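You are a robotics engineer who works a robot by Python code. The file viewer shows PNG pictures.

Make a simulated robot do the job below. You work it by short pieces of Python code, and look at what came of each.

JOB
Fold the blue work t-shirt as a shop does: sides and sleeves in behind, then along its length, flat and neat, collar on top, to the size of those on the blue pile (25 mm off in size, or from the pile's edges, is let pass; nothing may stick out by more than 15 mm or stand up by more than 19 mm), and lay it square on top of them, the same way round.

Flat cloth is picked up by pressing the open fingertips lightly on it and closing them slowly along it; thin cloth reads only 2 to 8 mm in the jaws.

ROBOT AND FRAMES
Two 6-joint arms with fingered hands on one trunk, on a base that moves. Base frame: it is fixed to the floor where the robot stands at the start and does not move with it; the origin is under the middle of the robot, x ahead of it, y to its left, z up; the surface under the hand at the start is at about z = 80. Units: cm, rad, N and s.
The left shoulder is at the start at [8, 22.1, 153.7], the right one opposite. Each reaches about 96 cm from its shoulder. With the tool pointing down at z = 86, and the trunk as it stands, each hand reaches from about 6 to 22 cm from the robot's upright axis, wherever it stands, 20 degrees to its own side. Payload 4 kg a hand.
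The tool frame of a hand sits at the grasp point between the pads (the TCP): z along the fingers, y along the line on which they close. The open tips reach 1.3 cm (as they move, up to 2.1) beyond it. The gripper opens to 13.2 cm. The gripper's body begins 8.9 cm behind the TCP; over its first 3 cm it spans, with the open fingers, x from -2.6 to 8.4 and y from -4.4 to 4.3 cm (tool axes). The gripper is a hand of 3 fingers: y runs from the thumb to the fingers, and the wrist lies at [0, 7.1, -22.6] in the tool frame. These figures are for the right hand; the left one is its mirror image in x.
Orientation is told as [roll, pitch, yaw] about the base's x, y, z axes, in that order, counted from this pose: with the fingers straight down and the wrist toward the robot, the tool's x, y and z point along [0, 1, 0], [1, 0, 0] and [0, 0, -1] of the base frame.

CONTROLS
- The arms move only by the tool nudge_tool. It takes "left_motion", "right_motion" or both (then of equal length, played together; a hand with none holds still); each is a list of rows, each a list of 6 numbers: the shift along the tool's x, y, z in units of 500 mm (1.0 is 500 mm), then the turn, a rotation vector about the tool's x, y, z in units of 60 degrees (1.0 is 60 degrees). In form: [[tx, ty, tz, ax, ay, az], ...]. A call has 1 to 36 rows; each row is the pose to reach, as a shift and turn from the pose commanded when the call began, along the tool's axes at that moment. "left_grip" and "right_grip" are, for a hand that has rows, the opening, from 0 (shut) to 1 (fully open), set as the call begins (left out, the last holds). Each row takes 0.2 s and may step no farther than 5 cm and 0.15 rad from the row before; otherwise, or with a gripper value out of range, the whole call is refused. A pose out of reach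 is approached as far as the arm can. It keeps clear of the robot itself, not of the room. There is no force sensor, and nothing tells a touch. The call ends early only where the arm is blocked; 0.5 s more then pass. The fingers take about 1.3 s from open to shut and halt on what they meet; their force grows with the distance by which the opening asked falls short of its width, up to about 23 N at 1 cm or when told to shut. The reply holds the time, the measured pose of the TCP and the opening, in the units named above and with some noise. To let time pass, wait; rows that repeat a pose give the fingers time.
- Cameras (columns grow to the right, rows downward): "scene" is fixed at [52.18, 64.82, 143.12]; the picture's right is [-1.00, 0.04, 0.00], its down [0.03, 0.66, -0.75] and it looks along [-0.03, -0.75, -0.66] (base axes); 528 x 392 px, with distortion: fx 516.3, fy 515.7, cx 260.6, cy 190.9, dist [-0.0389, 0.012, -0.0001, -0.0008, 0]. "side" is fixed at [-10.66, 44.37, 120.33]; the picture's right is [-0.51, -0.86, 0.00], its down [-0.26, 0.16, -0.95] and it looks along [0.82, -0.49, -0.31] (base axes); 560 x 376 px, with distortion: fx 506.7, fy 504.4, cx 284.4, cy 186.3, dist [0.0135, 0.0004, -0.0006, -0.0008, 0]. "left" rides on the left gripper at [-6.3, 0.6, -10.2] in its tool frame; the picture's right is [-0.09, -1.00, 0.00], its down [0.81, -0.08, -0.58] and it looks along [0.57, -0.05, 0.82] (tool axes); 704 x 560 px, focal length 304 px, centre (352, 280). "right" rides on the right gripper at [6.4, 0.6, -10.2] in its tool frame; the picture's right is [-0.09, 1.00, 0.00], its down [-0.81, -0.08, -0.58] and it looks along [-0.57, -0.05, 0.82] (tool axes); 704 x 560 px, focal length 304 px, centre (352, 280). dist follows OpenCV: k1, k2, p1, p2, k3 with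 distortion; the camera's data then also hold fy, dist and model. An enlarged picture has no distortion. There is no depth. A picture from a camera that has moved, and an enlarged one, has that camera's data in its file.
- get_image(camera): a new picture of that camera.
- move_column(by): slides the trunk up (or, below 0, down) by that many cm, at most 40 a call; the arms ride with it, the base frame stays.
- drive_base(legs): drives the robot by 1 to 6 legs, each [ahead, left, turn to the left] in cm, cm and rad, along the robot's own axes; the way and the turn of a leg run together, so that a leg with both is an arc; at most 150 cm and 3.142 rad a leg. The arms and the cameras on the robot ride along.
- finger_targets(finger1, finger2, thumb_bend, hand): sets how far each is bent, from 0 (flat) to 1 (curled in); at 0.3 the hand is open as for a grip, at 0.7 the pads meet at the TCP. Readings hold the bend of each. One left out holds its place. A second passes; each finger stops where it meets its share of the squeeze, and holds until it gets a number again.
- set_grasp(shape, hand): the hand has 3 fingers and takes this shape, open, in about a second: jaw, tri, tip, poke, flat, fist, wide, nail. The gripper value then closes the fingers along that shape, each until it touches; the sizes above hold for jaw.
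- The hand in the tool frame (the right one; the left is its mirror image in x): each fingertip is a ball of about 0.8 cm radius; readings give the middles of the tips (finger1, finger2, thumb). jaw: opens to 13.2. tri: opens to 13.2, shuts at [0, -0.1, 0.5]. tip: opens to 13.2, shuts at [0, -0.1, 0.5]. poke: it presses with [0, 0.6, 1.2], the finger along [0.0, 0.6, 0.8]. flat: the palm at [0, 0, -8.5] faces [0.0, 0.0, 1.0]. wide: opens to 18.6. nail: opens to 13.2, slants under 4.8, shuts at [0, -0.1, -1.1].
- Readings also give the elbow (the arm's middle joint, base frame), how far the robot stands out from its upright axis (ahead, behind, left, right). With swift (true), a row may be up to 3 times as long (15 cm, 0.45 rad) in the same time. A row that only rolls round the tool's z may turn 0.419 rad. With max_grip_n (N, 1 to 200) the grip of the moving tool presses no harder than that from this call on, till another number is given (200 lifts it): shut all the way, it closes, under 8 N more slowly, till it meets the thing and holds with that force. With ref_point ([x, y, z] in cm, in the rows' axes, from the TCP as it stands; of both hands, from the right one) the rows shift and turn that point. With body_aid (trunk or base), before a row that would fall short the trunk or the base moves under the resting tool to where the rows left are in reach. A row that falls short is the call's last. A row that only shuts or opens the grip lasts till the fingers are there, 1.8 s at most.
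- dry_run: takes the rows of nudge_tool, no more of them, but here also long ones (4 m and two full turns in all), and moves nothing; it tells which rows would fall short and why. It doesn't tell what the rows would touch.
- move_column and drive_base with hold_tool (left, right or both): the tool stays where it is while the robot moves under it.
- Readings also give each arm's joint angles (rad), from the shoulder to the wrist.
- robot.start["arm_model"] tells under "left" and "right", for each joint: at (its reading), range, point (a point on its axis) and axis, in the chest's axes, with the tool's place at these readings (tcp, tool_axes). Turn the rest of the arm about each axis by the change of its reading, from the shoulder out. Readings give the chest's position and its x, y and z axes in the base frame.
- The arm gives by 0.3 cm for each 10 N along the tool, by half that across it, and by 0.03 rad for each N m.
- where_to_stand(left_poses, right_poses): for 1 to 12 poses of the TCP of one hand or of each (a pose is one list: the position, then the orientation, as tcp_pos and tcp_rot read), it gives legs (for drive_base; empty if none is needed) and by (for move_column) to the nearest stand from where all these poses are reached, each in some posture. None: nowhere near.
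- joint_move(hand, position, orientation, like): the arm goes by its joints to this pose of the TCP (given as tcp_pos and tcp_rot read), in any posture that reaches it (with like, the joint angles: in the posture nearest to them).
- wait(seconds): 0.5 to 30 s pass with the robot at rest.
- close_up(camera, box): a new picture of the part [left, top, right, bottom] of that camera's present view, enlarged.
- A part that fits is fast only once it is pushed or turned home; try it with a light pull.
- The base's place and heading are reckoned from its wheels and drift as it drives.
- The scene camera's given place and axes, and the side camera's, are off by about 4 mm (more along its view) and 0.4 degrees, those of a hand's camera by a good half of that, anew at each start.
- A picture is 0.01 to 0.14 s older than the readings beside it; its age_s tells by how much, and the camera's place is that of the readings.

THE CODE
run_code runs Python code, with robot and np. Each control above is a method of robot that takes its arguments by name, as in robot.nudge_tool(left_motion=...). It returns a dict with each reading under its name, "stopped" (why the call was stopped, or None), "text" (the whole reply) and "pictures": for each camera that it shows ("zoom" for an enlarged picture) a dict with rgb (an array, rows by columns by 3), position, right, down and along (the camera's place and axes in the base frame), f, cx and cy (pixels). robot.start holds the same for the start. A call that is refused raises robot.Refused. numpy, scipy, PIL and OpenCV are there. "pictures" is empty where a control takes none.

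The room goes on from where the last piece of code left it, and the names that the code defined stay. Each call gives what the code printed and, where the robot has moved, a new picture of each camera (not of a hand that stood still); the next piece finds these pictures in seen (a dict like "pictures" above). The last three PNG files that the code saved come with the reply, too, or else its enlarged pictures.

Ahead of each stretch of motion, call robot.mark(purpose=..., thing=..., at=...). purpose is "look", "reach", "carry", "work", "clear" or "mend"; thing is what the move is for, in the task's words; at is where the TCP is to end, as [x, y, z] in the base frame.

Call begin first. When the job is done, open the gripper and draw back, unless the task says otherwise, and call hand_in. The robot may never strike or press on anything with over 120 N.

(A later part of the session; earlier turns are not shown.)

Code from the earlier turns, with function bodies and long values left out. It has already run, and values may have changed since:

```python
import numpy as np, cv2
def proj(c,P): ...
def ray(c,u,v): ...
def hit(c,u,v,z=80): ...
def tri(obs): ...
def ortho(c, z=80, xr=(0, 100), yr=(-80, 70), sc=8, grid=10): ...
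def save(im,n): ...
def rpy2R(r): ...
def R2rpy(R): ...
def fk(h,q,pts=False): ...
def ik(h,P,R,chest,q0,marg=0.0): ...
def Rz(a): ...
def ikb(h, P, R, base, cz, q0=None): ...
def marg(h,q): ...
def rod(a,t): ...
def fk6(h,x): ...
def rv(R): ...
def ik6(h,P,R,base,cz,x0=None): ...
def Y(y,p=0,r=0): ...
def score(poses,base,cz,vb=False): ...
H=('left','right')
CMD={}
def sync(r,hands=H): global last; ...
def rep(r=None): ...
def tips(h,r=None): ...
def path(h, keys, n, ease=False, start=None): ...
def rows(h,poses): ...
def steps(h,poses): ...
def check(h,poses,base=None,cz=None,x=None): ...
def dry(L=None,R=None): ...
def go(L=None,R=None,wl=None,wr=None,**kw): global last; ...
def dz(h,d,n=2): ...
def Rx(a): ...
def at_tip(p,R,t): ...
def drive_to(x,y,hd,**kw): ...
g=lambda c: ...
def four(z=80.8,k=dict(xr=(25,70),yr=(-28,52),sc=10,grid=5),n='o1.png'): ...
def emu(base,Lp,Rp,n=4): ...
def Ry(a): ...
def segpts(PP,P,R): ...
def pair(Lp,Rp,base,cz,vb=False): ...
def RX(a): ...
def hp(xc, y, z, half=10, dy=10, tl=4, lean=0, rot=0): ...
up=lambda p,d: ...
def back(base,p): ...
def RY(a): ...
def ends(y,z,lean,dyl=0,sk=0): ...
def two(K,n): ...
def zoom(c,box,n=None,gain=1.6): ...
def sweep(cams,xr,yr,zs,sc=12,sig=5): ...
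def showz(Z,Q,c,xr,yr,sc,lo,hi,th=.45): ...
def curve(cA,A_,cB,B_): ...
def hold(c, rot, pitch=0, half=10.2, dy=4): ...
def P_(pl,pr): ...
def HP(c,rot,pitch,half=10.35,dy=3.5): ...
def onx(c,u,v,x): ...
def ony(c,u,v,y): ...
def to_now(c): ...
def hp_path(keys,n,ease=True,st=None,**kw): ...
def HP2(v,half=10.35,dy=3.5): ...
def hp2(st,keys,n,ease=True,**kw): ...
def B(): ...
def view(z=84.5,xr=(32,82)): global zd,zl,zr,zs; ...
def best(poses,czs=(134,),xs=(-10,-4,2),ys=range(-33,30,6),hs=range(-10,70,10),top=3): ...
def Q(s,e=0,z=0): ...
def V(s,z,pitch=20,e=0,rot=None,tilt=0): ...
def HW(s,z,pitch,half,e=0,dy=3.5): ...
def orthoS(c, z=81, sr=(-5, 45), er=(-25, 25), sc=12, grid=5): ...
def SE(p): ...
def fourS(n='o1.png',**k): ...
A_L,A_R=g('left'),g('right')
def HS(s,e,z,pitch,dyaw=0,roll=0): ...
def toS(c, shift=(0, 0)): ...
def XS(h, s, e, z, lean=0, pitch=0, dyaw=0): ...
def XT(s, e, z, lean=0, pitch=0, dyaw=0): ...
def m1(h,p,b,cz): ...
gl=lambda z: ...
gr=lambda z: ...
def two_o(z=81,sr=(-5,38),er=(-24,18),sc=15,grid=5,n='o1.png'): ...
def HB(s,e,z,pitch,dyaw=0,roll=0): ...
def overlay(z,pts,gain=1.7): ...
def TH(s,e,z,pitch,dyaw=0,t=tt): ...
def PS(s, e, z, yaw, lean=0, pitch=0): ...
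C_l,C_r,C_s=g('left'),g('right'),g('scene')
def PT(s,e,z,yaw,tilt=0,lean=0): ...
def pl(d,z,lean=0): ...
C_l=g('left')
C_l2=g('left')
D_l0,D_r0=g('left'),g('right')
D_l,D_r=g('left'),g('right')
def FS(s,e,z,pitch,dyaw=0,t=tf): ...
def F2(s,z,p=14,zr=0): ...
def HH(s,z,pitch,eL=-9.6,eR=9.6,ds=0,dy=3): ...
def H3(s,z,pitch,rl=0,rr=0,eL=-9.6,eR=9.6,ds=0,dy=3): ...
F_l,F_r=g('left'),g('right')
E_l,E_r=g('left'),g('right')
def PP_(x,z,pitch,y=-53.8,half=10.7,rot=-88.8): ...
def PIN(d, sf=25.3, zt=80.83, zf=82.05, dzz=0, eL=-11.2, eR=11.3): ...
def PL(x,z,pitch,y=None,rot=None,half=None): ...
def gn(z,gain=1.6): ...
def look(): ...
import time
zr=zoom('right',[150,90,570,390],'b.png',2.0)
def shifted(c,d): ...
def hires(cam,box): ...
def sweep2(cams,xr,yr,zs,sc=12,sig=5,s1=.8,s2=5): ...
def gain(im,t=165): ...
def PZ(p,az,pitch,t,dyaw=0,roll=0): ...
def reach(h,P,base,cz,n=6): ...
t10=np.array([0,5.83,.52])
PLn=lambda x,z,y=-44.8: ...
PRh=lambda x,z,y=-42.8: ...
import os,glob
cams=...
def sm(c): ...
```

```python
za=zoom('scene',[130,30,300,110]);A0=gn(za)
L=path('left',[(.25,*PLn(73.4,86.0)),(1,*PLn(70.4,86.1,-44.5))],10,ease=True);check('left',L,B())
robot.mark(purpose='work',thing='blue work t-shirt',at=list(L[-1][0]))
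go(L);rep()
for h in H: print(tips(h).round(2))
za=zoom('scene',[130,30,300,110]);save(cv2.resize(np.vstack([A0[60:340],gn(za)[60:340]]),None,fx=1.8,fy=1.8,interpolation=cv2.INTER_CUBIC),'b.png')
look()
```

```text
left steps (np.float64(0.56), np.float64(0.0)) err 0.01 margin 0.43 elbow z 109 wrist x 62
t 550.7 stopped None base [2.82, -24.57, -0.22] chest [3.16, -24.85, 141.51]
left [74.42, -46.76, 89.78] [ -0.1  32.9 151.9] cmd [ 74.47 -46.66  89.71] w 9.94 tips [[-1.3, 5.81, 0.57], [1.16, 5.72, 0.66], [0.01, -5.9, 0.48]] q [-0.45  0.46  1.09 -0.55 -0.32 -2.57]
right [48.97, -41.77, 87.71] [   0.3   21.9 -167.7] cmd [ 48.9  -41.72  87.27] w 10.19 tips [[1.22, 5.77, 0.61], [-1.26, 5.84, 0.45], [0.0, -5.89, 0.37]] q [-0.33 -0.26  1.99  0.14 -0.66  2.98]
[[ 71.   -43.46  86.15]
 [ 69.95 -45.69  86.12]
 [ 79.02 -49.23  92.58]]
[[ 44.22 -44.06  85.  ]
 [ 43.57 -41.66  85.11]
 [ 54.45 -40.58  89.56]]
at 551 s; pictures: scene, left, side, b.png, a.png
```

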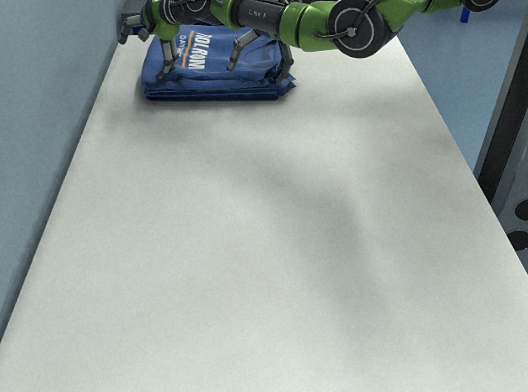

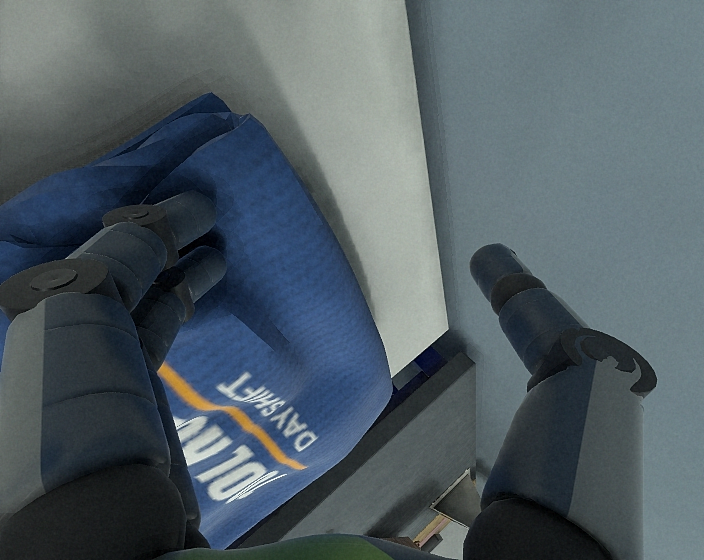

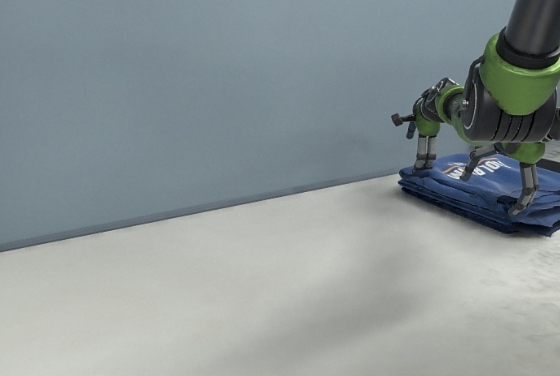

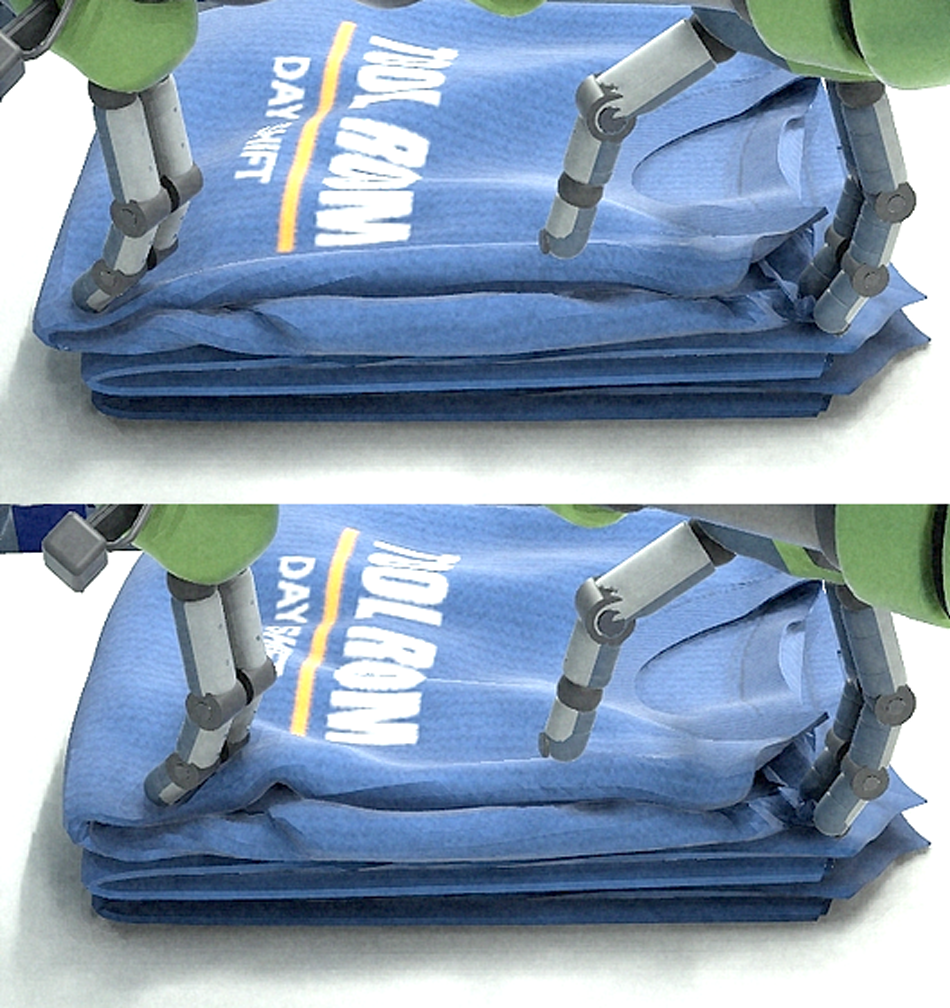

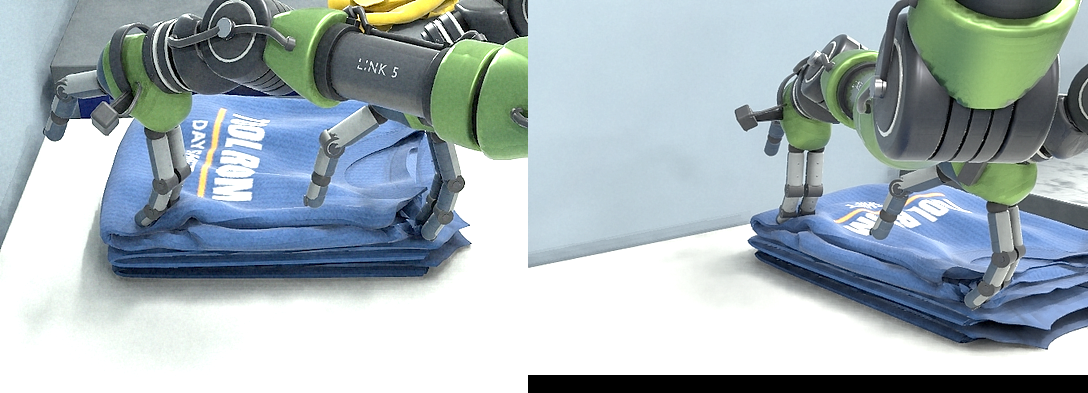

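```python
A0=gn(za)
L=path('left',[(1,*PLn(68.3,86.2,-44.2))],7,ease=True);check('left',L,B())
robot.mark(purpose='work',thing='blue work t-shirt',at=list(L[-1][0]))
go(L);rep()
for h in H: print(tips(h).round(2))
za=zoom('scene',[130,30,300,110]);save(cv2.resize(np.vstack([A0[60:340],gn(za)[60:340]]),None,fx=1.8,fy=1.8,interpolation=cv2.INTER_CUBIC),'b.png')
look()
for az in [12,20,30]:
    R=path('right',[(.25,*PZ((44,-42.8,88.8),az,22,t10)),(.75,*PZ((51,-44,89),az,22,t10)),(1,*PZ((51.5,-44.2,85.8),az,22,t10))],12);check('right',R,B())
    print(reach('right',PZ((46,-44,85.6),az,22,t10),B(),141.5))
```

```text
left steps (np.float64(0.39), np.float64(0.0)) err 0.01 margin 0.43 elbow z 108 wrist x 58
t 552.6 stopped None base [2.82, -24.57, -0.22] chest [3.14, -24.84, 141.51]
left [72.33, -46.46, 89.89] [ -0.1  32.9 151.9] cmd [ 72.37 -46.36  89.81] w 9.9 tips [[-1.3, 5.81, 0.57], [1.2, 5.79, 0.53], [0.01, -5.9, 0.48]] q [-0.46  0.4   1.19 -0.55 -0.36 -2.57]
right [48.97, -41.79, 87.66] [   0.2   21.9 -167.7] cmd [ 48.9  -41.72  87.27] w 10.12 tips [[1.14, 5.71, 0.46], [-1.26, 5.84, 0.45], [0.0, -5.89, 0.37]] q [-0.33 -0.26  1.99  0.14 -0.66  2.98]
[[ 68.91 -43.16  86.26]
 [ 67.73 -45.36  86.3 ]
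 [ 76.93 -48.93  92.69]]
[[ 44.2  -44.    85.11]
 [ 43.57 -41.68  85.06]
 [ 54.45 -40.6   89.51]]
right steps (np.float64(1.9), np.float64(0.0)) err 0.66 margin 0.00 elbow z 104 wrist x 42
(0.0, 0.07)
right steps (np.float64(1.93), np.float64(0.064)) err 0.01 margin 0.12 elbow z 104 wrist x 42
(0.0, 0.33)
right steps (np.float64(2.05), np.float64(0.144)) err 0.01 margin 0.27 elbow z 104 wrist x 43
(0.0, 0.6)
at 553 s; pictures: scene, left, side, b.png, a.png
```

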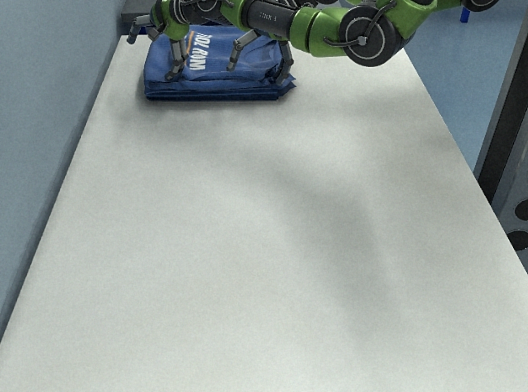

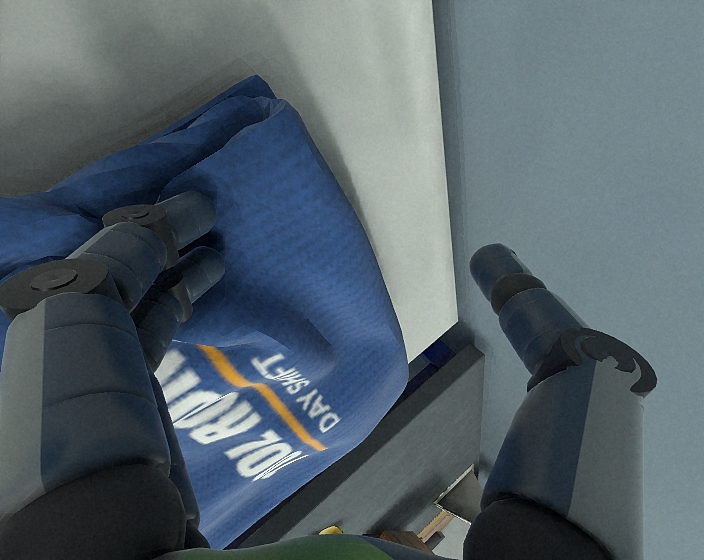

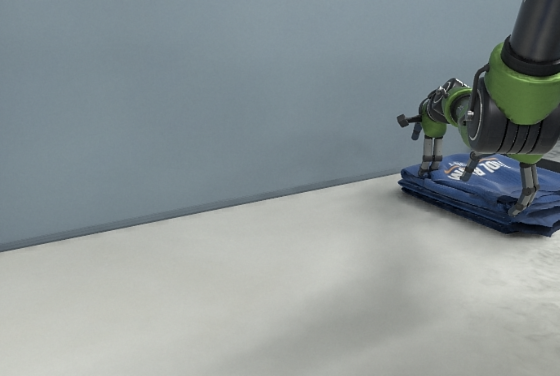

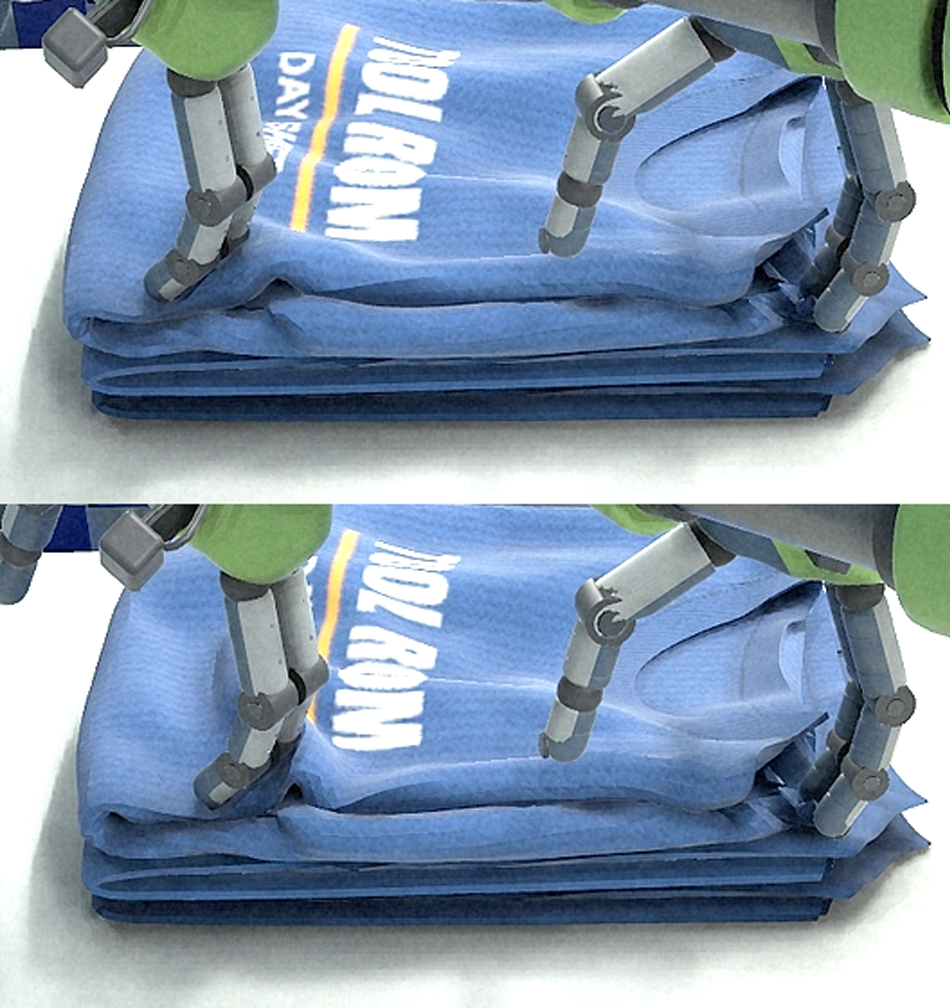

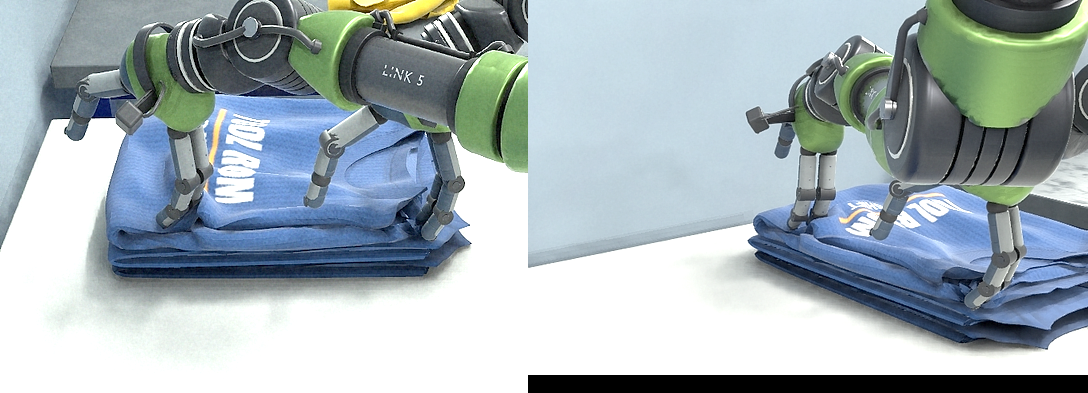

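```python
t5=np.array([0,3.33,.55])
PRs=lambda x,y,z: PZ((x,y,z),22,28,t5)
P0=CMD['right']
R1=path('right',[(1,P0[0]+[-.3,0,3.6],P0[1])],4)
L1=path('left',[(1,*PLn(68.3,85.7,-44.2))],4)
robot.mark(purpose='reach',thing='blue work t-shirt',at=list(PRs(50.8,-44.3,86.0)[0]))
go(L1,R1)
R=path('right',[(.6,*PRs(50.6,-44.2,89.2)),(1,*PRs(50.8,-44.3,86.0))],10);check('right',R,B())
go(R=R,wr=5);rep()
for h in H: print(tips(h).round(2))
look()
```

```text
right steps (np.float64(1.2), np.float64(0.053)) err 0.01 margin 0.11 elbow z 104 wrist x 38
t 556.4 stopped None base [2.82, -24.57, -0.22] chest [3.18, -24.89, 141.51]
left [72.33, -46.46, 89.39] [ -0.2  32.8 151.9] cmd [ 72.37 -46.36  89.31] w 9.9 tips [[-1.17, 5.89, 0.57], [1.2, 5.79, 0.53], [0.01, -5.9, 0.48]] q [-0.46  0.4   1.17 -0.56 -0.35 -2.56]
right [53.16, -43.43, 88.08] [   0.2   28.  -158. ] cmd [ 53.29 -43.3   88.05] w 4.95 tips [[1.25, 3.28, 0.44], [-1.19, 3.24, 0.51], [0.02, -3.41, 0.38]] q [-0.17 -0.18  1.89  0.67 -0.67  2.41]
[[ 68.78 -43.24  85.73]
 [ 67.73 -45.36  85.81]
 [ 76.93 -48.93  92.18]]
[[ 51.13 -45.6   86.15]
 [ 50.29 -43.31  86.1 ]
 [ 56.12 -42.26  89.35]]
at 556 s; pictures: scene, right, left, side, a.png
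```

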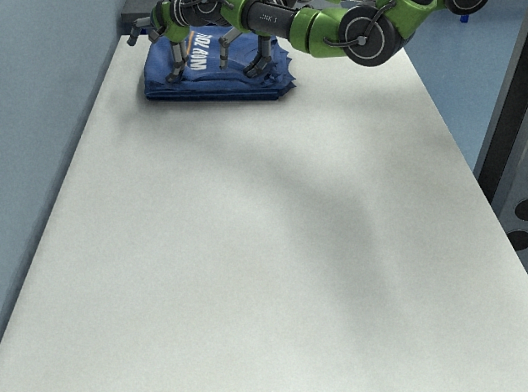

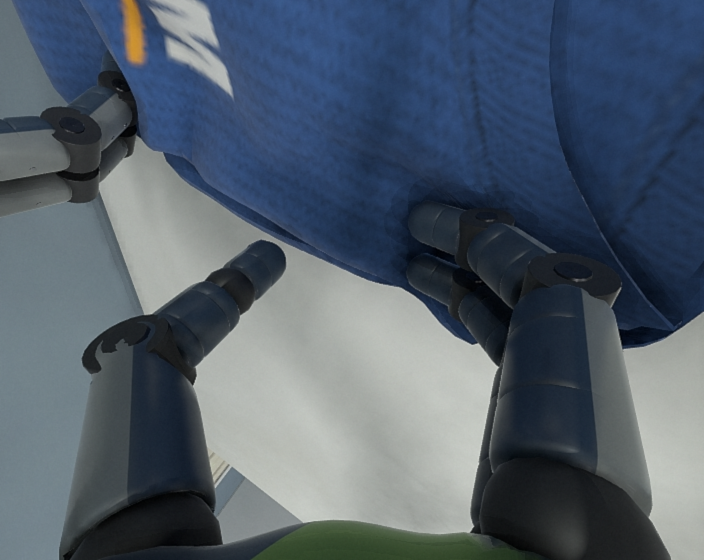

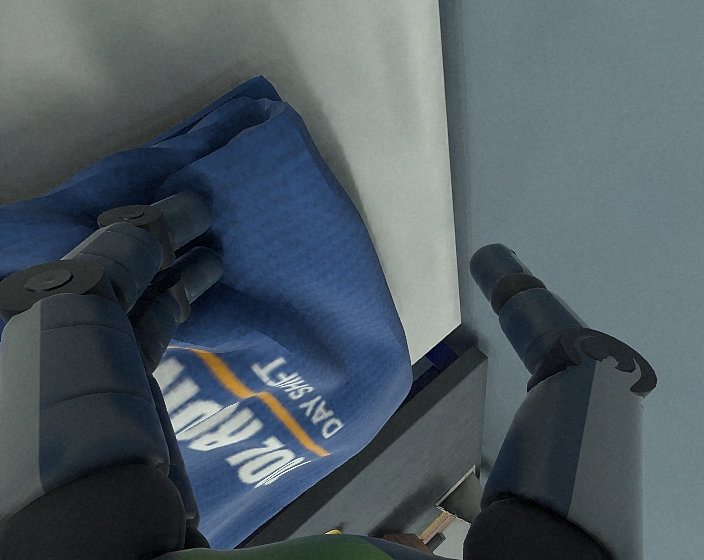

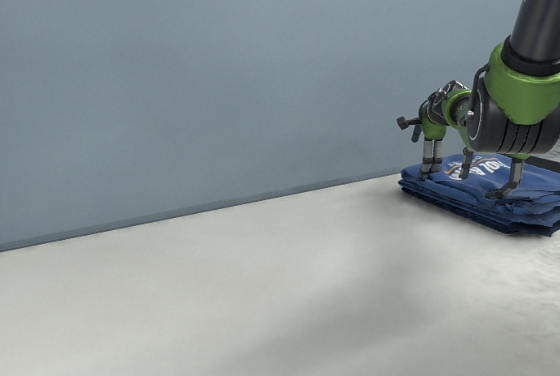

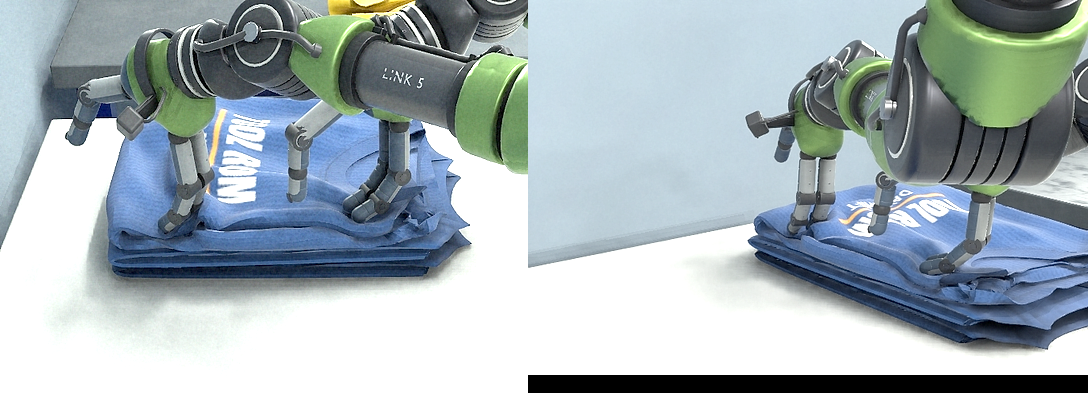

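```python
za=zoom('scene',[130,30,300,110]);A0=gn(za)
L=path('left',[(.2,*PLn(68.3,85.3,-44.2)),(1,*PLn(68.3,85.29,-44.2))],12)
R=path('right',[(.2,*PRs(50.7,-44.3,85.65)),(1,*PRs(46.7,-43.8,85.55))],12);check('right',R,B())
robot.mark(purpose='work',thing='blue work t-shirt',at=list(R[-1][0]))
go(L,R);rep()
for h in H: print(tips(h).round(2))
def cmp():
    global za
    za=zoom('scene',[130,30,300,110]);save(cv2.resize(np.vstack([A0[60:340],gn(za)[60:340]]),None,fx=1.8,fy=1.8,interpolation=cv2.INTER_CUBIC),'b.png')
cmp();look()
```

```text
right steps (np.float64(0.7), np.float64(0.0)) err 0.01 margin 0.59 elbow z 104 wrist x 38
t 559.4 stopped None base [2.82, -24.57, -0.22] chest [3.1, -24.86, 141.51]
left [72.32, -46.51, 89.17] [ -0.2  32.7 151.8] cmd [ 72.37 -46.36  88.9 ] w 9.94 tips [[-1.22, 5.8, 0.48], [1.2, 5.79, 0.53], [0.01, -5.9, 0.48]] q [-0.46  0.4   1.16 -0.56 -0.35 -2.55]
right [49.15, -42.89, 87.68] [   0.2   28.  -158. ] cmd [ 49.19 -42.8   87.6 ] w 5.02 tips [[1.23, 3.42, 0.56], [-1.25, 3.27, 0.43], [0.02, -3.41, 0.38]] q [-0.18 -0.29  1.97  0.68 -0.64  2.4 ]
[[ 68.82 -43.25  85.63]
 [ 67.72 -45.4   85.59]
 [ 76.92 -48.99  91.95]]
[[ 47.05 -45.06  85.58]
 [ 46.19 -42.74  85.76]
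 [ 52.11 -41.72  88.95]]
at 559 s; pictures: scene, right, side, b.png, a.png
```

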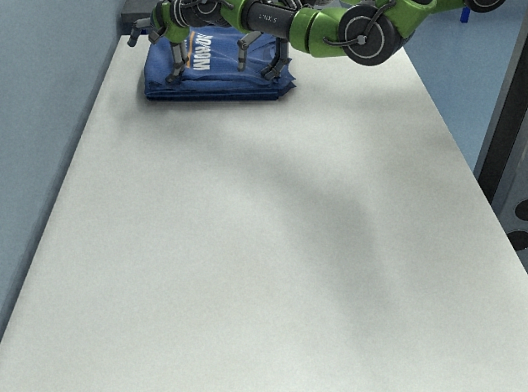

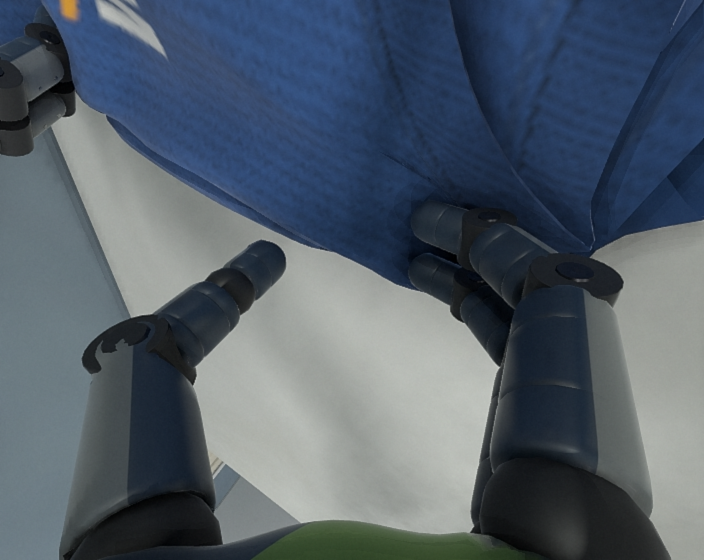

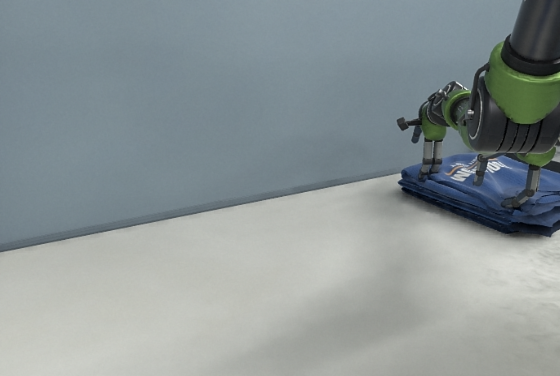

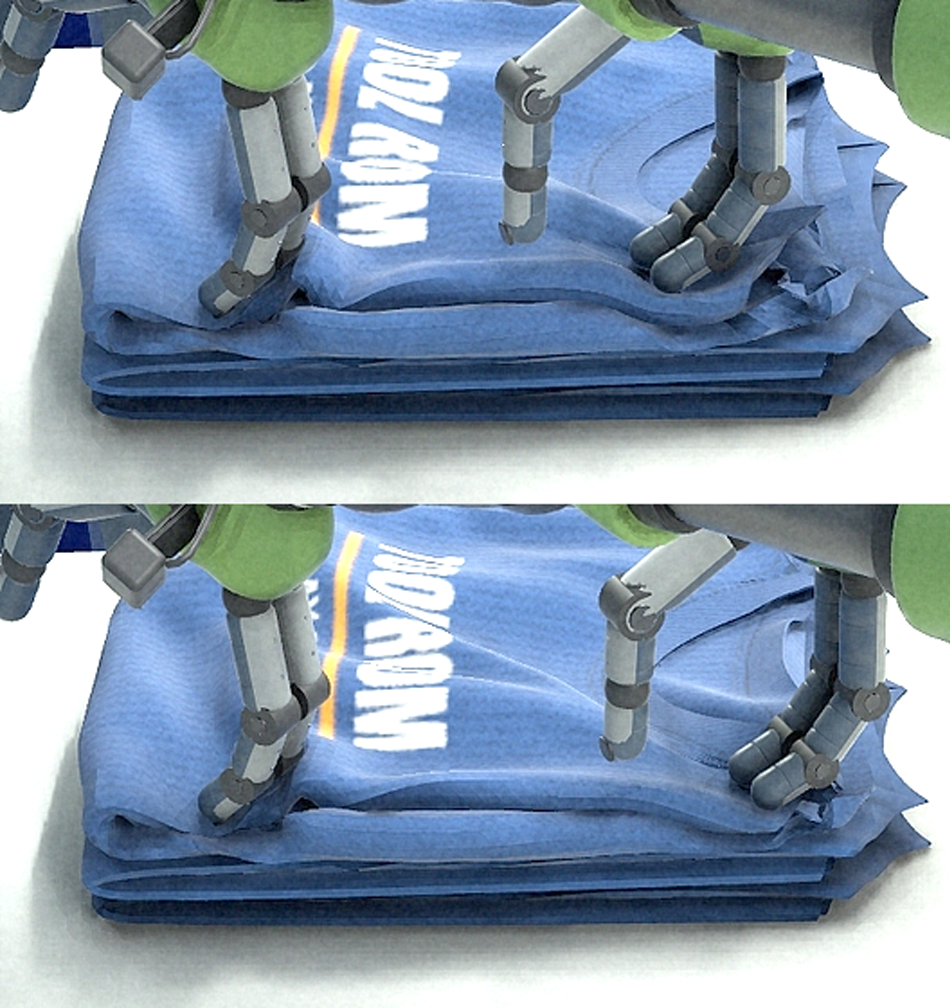

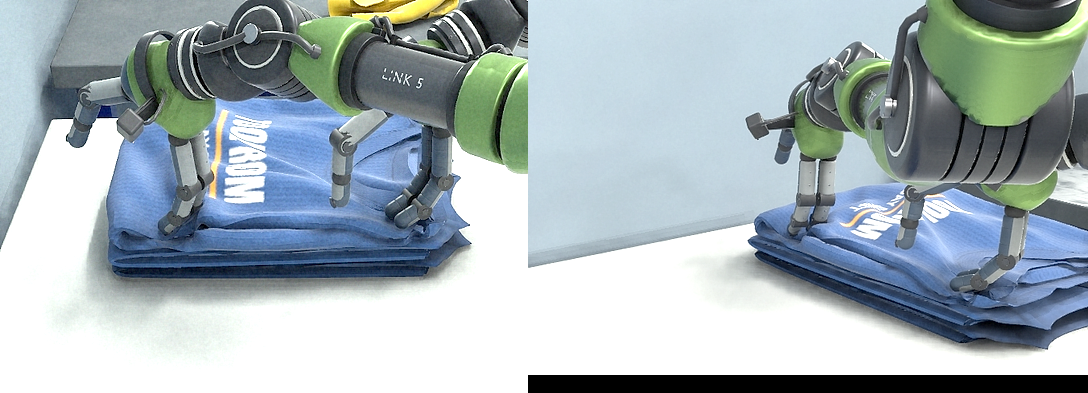

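```python
PRn=lambda x,z,y=-66: PZ((x,y,z),-8,33,t10)
P0=CMD['right']
R=path('right',[(.2,P0[0]+[0,-.5,4.2],P0[1]),(.5,*PZ((55,-60,92),8,30,t10)),(.82,*PRn(70.8,90.5)),(1,*PRn(71.8,87.6))],20,ease=True);check('right',R,B())
print(dry(R=R)['text'][:400])
```

```text
right steps (np.float64(5.27), np.float64(0.074)) err 0.01 margin 0.24 elbow z 104 wrist x 58
every row is in reach
right fingertips at the last pose, as now bent (base frame): [[73.6, -67.6, 89.0], [74.0, -65.2, 89.0], [79.4, -67.2, 92.8]]
at 559 s; pictures: scene, side
```

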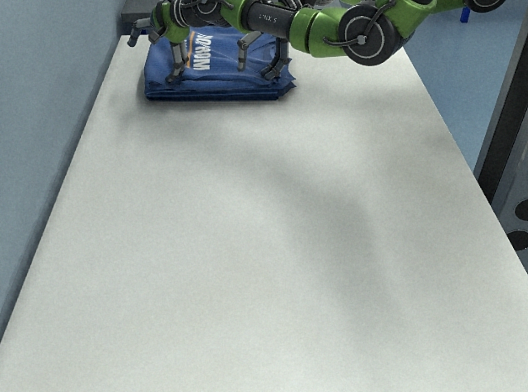

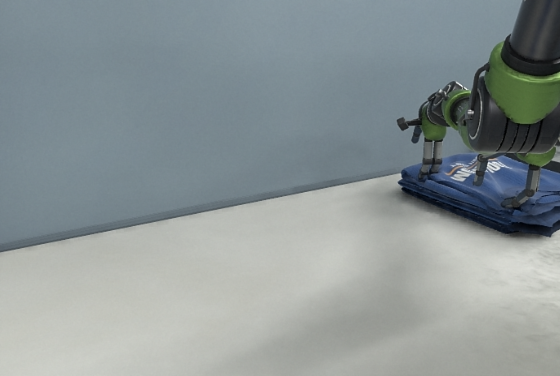

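```python
R=path('right',[(.2,P0[0]+[0,-.5,4.2],P0[1]),(.5,*PZ((55,-60,92),8,30,t10)),(.82,*PRn(70.8,91)),(1,*PRn(71.8,89))],24,ease=False);check('right',R,B())
robot.mark(purpose='reach',thing='blue work t-shirt',at=list(R[-1][0]))
go(R=R[:4]);go(R=R[4:],wr=10);rep()
for h in H: print(tips(h).round(2))
look();z1=zoom('right',[400,60,704,330],'b.png',2.2)
```

```text
right steps (np.float64(3.53), np.float64(0.049)) err 0.01 margin 0.23 elbow z 104 wrist x 58
t 565.3 stopped None base [2.82, -24.57, -0.22] chest [3.27, -24.92, 141.51]
left [72.33, -46.53, 89.14] [ -0.2  32.6 151.8] cmd [ 72.37 -46.36  88.9 ] w 9.9 tips [[-1.22, 5.8, 0.48], [1.2, 5.79, 0.53], [0.01, -5.9, 0.48]] q [-0.47  0.4   1.16 -0.56 -0.35 -2.55]
right [76.31, -66.75, 92.67] [ -0.2  33.1 172.1] cmd [ 76.36 -66.64  92.61] w 10.14 tips [[1.33, 5.8, 0.51], [-1.24, 5.74, 0.46], [-0.07, -5.84, 0.4]] q [ 0.08  0.46  1.17  0.43 -0.39  2.7 ]
[[ 68.83 -43.26  85.61]
 [ 67.72 -45.41  85.57]
 [ 76.93 -49.01  91.91]]
[[ 71.59 -67.44  89.07]
 [ 71.96 -64.89  89.15]
 [ 81.38 -67.38  95.53]]
at 565 s; pictures: scene, right, side, a.png, b.png
```

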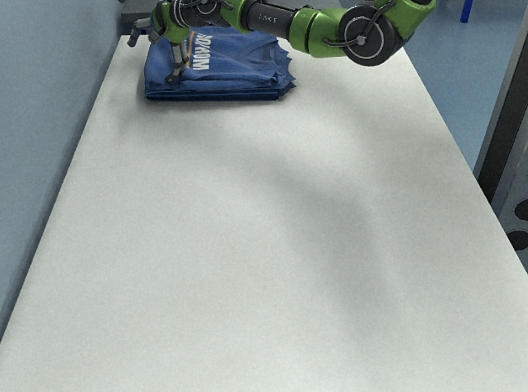

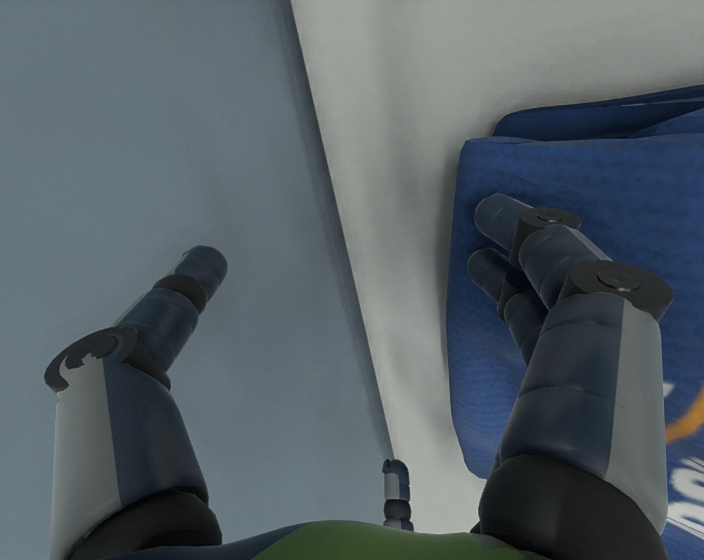

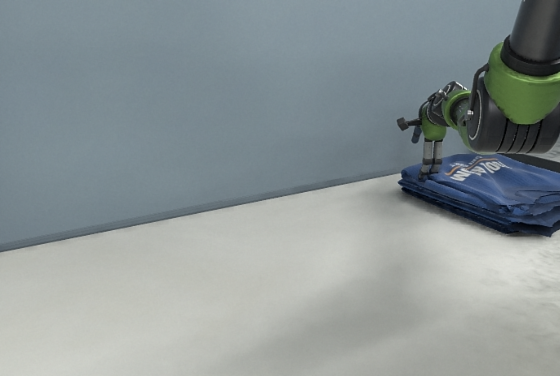

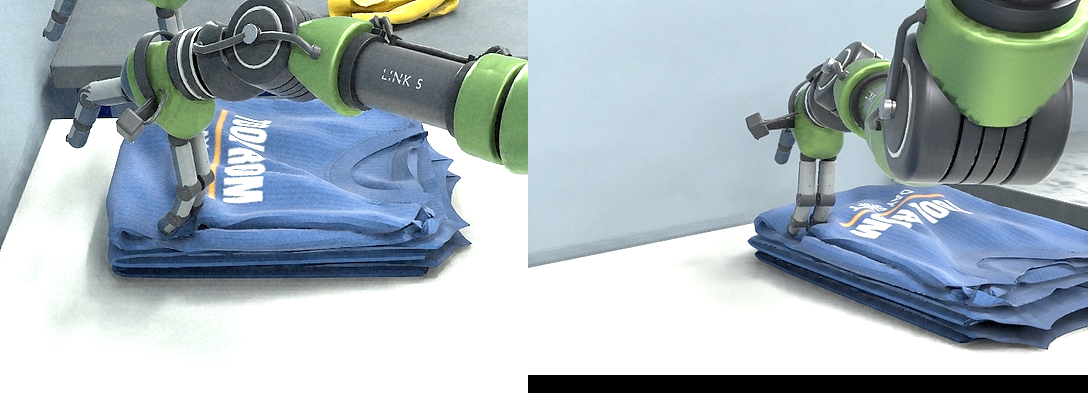

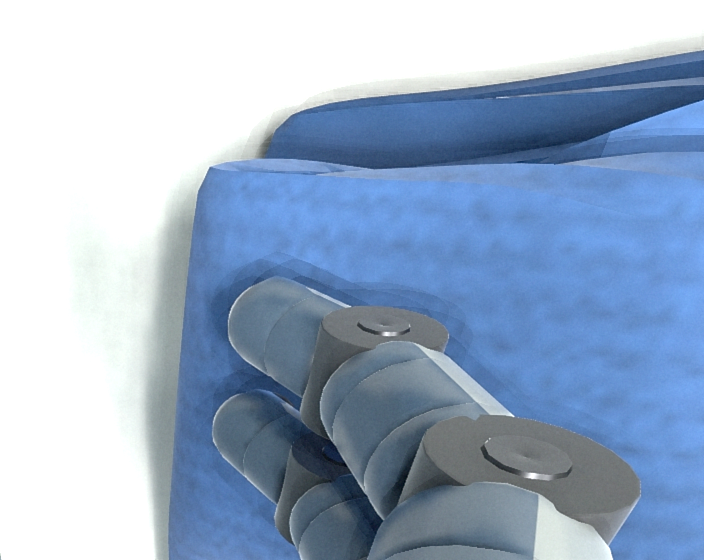

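```python
p,e=tri([(zr,28,77),(z1,210,169)]);print(p.round(1),e)
p,e=tri([(zr,90,63),(z1,297,112)]);print('pile lower',p.round(1),e)
save(ortho(g('right'),z=86.5,xr=(58,80),yr=(-76,-48),sc=25,grid=2),'a.png')
za=zoom('scene',[135,12,255,102],'b.png');zb=zoom('side',[390,140,520,227],'c.png')
```

```text
[ 73.8 -69.5  85.6] [0.0267794938684596, 0.026779493868466647]
pile lower [ 72.9 -69.8  81.4] [0.04756461870794222, 0.047564618707979484]
at 565 s; pictures: a.png, b.png, c.png
```

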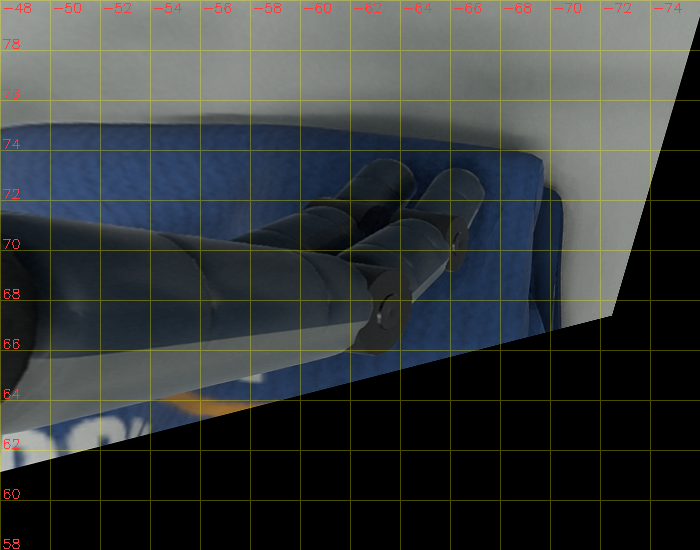

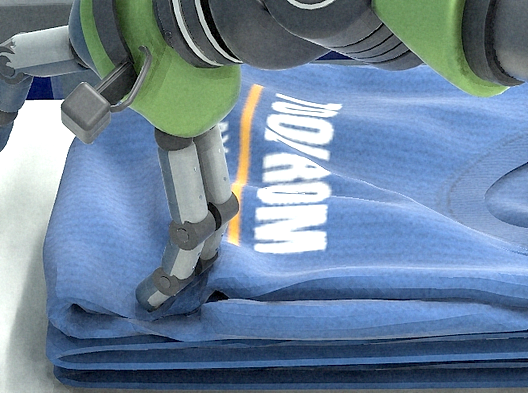

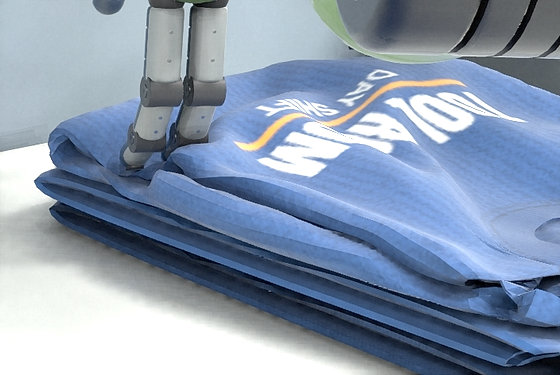

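```python
za=zoom('scene',[130,30,300,110]);A0=gn(za)
R=path('right',[(.35,*PRn(71.9,86.0)),(1,*PRn(68.7,86.05))],12);check('right',R,B())
robot.mark(purpose='work',thing='blue work t-shirt',at=list(R[-1][0]))
go(R=R);rep()
for h in H: print(tips(h).round(2))
cmp();look()
save(gain(ortho(g('right'),z=85.8,xr=(58,80),yr=(-76,-48),sc=25,grid=2)),'c.png')
```

```text
right steps (np.float64(0.99), np.float64(0.0)) err 0.01 margin 0.32 elbow z 108 wrist x 58
t 568.2 stopped None base [2.82, -24.57, -0.22] chest [3.23, -24.91, 141.51]
left [72.32, -46.53, 89.17] [ -0.2  32.6 151.8] cmd [ 72.37 -46.36  88.9 ] w 9.94 tips [[-1.22, 5.8, 0.48], [1.2, 5.79, 0.53], [0.01, -5.9, 0.48]] q [-0.47  0.4   1.16 -0.56 -0.35 -2.55]
right [73.19, -66.7, 89.71] [ -0.2  33.1 172. ] cmd [ 73.26 -66.64  89.66] w 10.01 tips [[1.33, 5.8, 0.51], [-1.24, 5.74, 0.46], [-0.07, -5.84, 0.4]] q [ 0.1   0.37  1.22  0.51 -0.36  2.61]
[[ 68.82 -43.26  85.64]
 [ 67.71 -45.41  85.6 ]
 [ 76.92 -49.01  91.94]]
[[ 68.47 -67.38  86.11]
 [ 68.85 -64.84  86.19]
 [ 78.26 -67.34  92.57]]
at 568 s; pictures: scene, right, side, b.png, a.png, c.png
```

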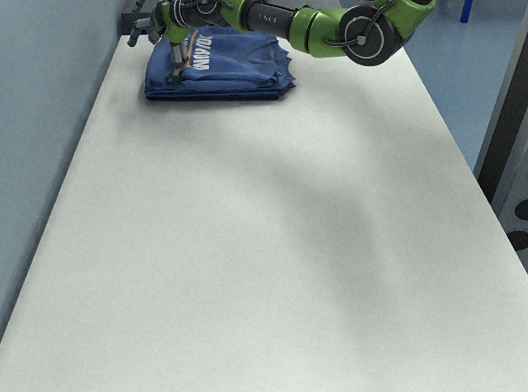

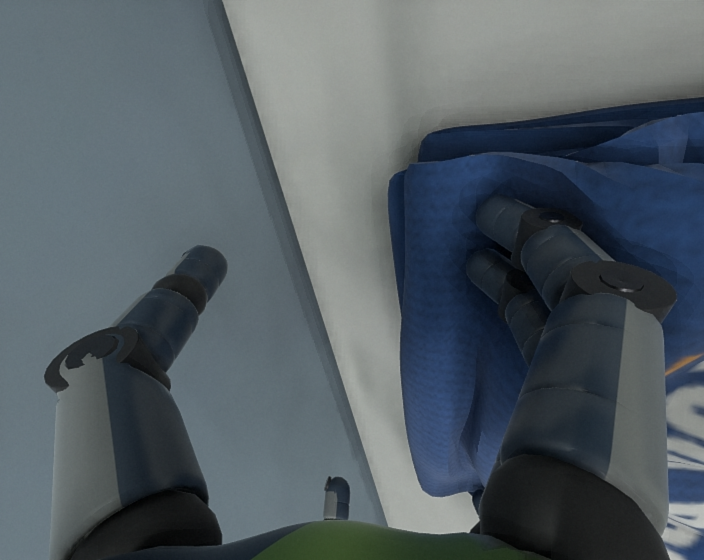

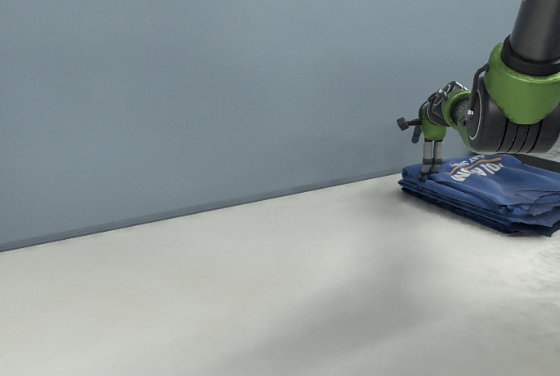

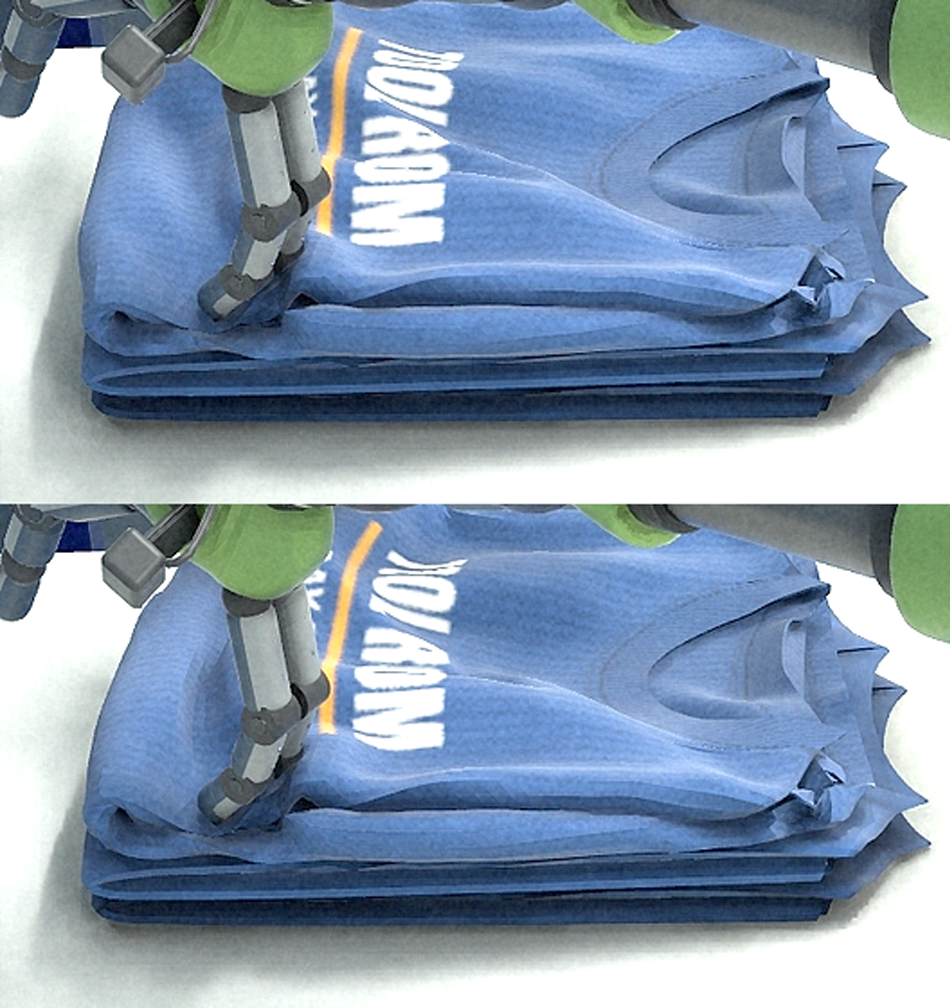

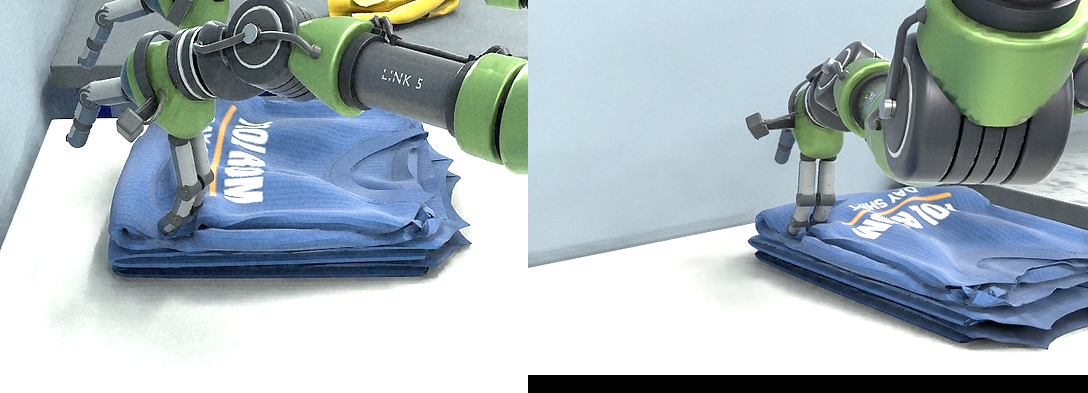

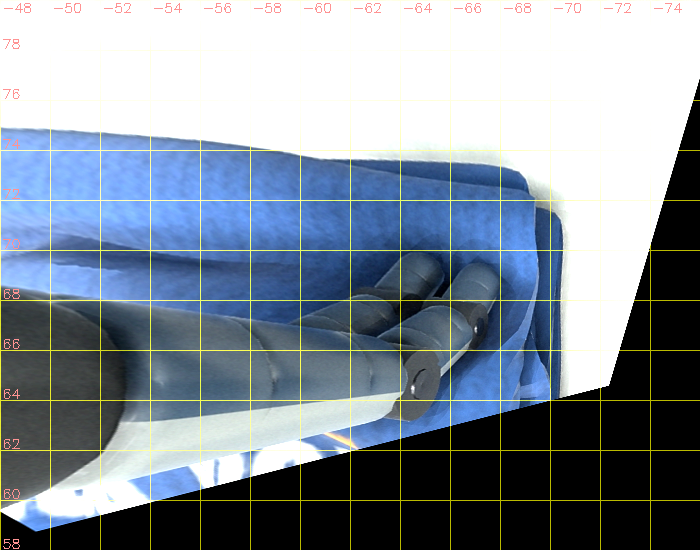

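```python
PRq=lambda x,y,z,az=-5,p=25: PZ((x,y,z),az,p,t10)
R=path('right',[(.25,*PRn(68.3,90.3)),(.7,*PRq(54,-65.6,90.3)),(1,*PRq(50.8,-65.6,85.8))],16);check('right',R,B())
robot.mark(purpose='reach',thing='blue work t-shirt',at=list(R[-1][0]))
go(R=R);rep()
for h in H: print(tips(h).round(2))
look()
save(gain(ortho(g('right'),z=85.8,xr=(38,78),yr=(-76,-40),sc=18,grid=2)),'c.png')
```

```text
right steps (np.float64(2.57), np.float64(0.031)) err 0.01 margin 0.24 elbow z 104 wrist x 55
t 572.2 stopped None base [2.82, -24.57, -0.22] chest [3.15, -24.89, 141.51]
left [72.32, -46.52, 89.16] [ -0.2  32.7 151.8] cmd [ 72.37 -46.36  88.9 ] w 9.9 tips [[-1.22, 5.8, 0.48], [1.2, 5.79, 0.53], [0.01, -5.9, 0.48]] q [-0.46  0.4   1.16 -0.56 -0.35 -2.55]
right [55.76, -66.13, 88.8] [ -0.2  25.1 174.8] cmd [ 55.84 -66.04  88.74] w 9.94 tips [[1.16, 5.71, 0.47], [-1.2, 5.61, 0.5], [-0.07, -5.84, 0.4]] q [ 0.24 -0.01  1.76  0.53 -0.71  2.57]
[[ 68.82 -43.26  85.62]
 [ 67.72 -45.41  85.58]
 [ 76.92 -49.    91.94]]
[[ 50.71 -66.83  85.95]
 [ 51.02 -64.49  85.97]
 [ 61.2  -66.55  90.91]]
at 572 s; pictures: scene, right, side, a.png, c.png
```

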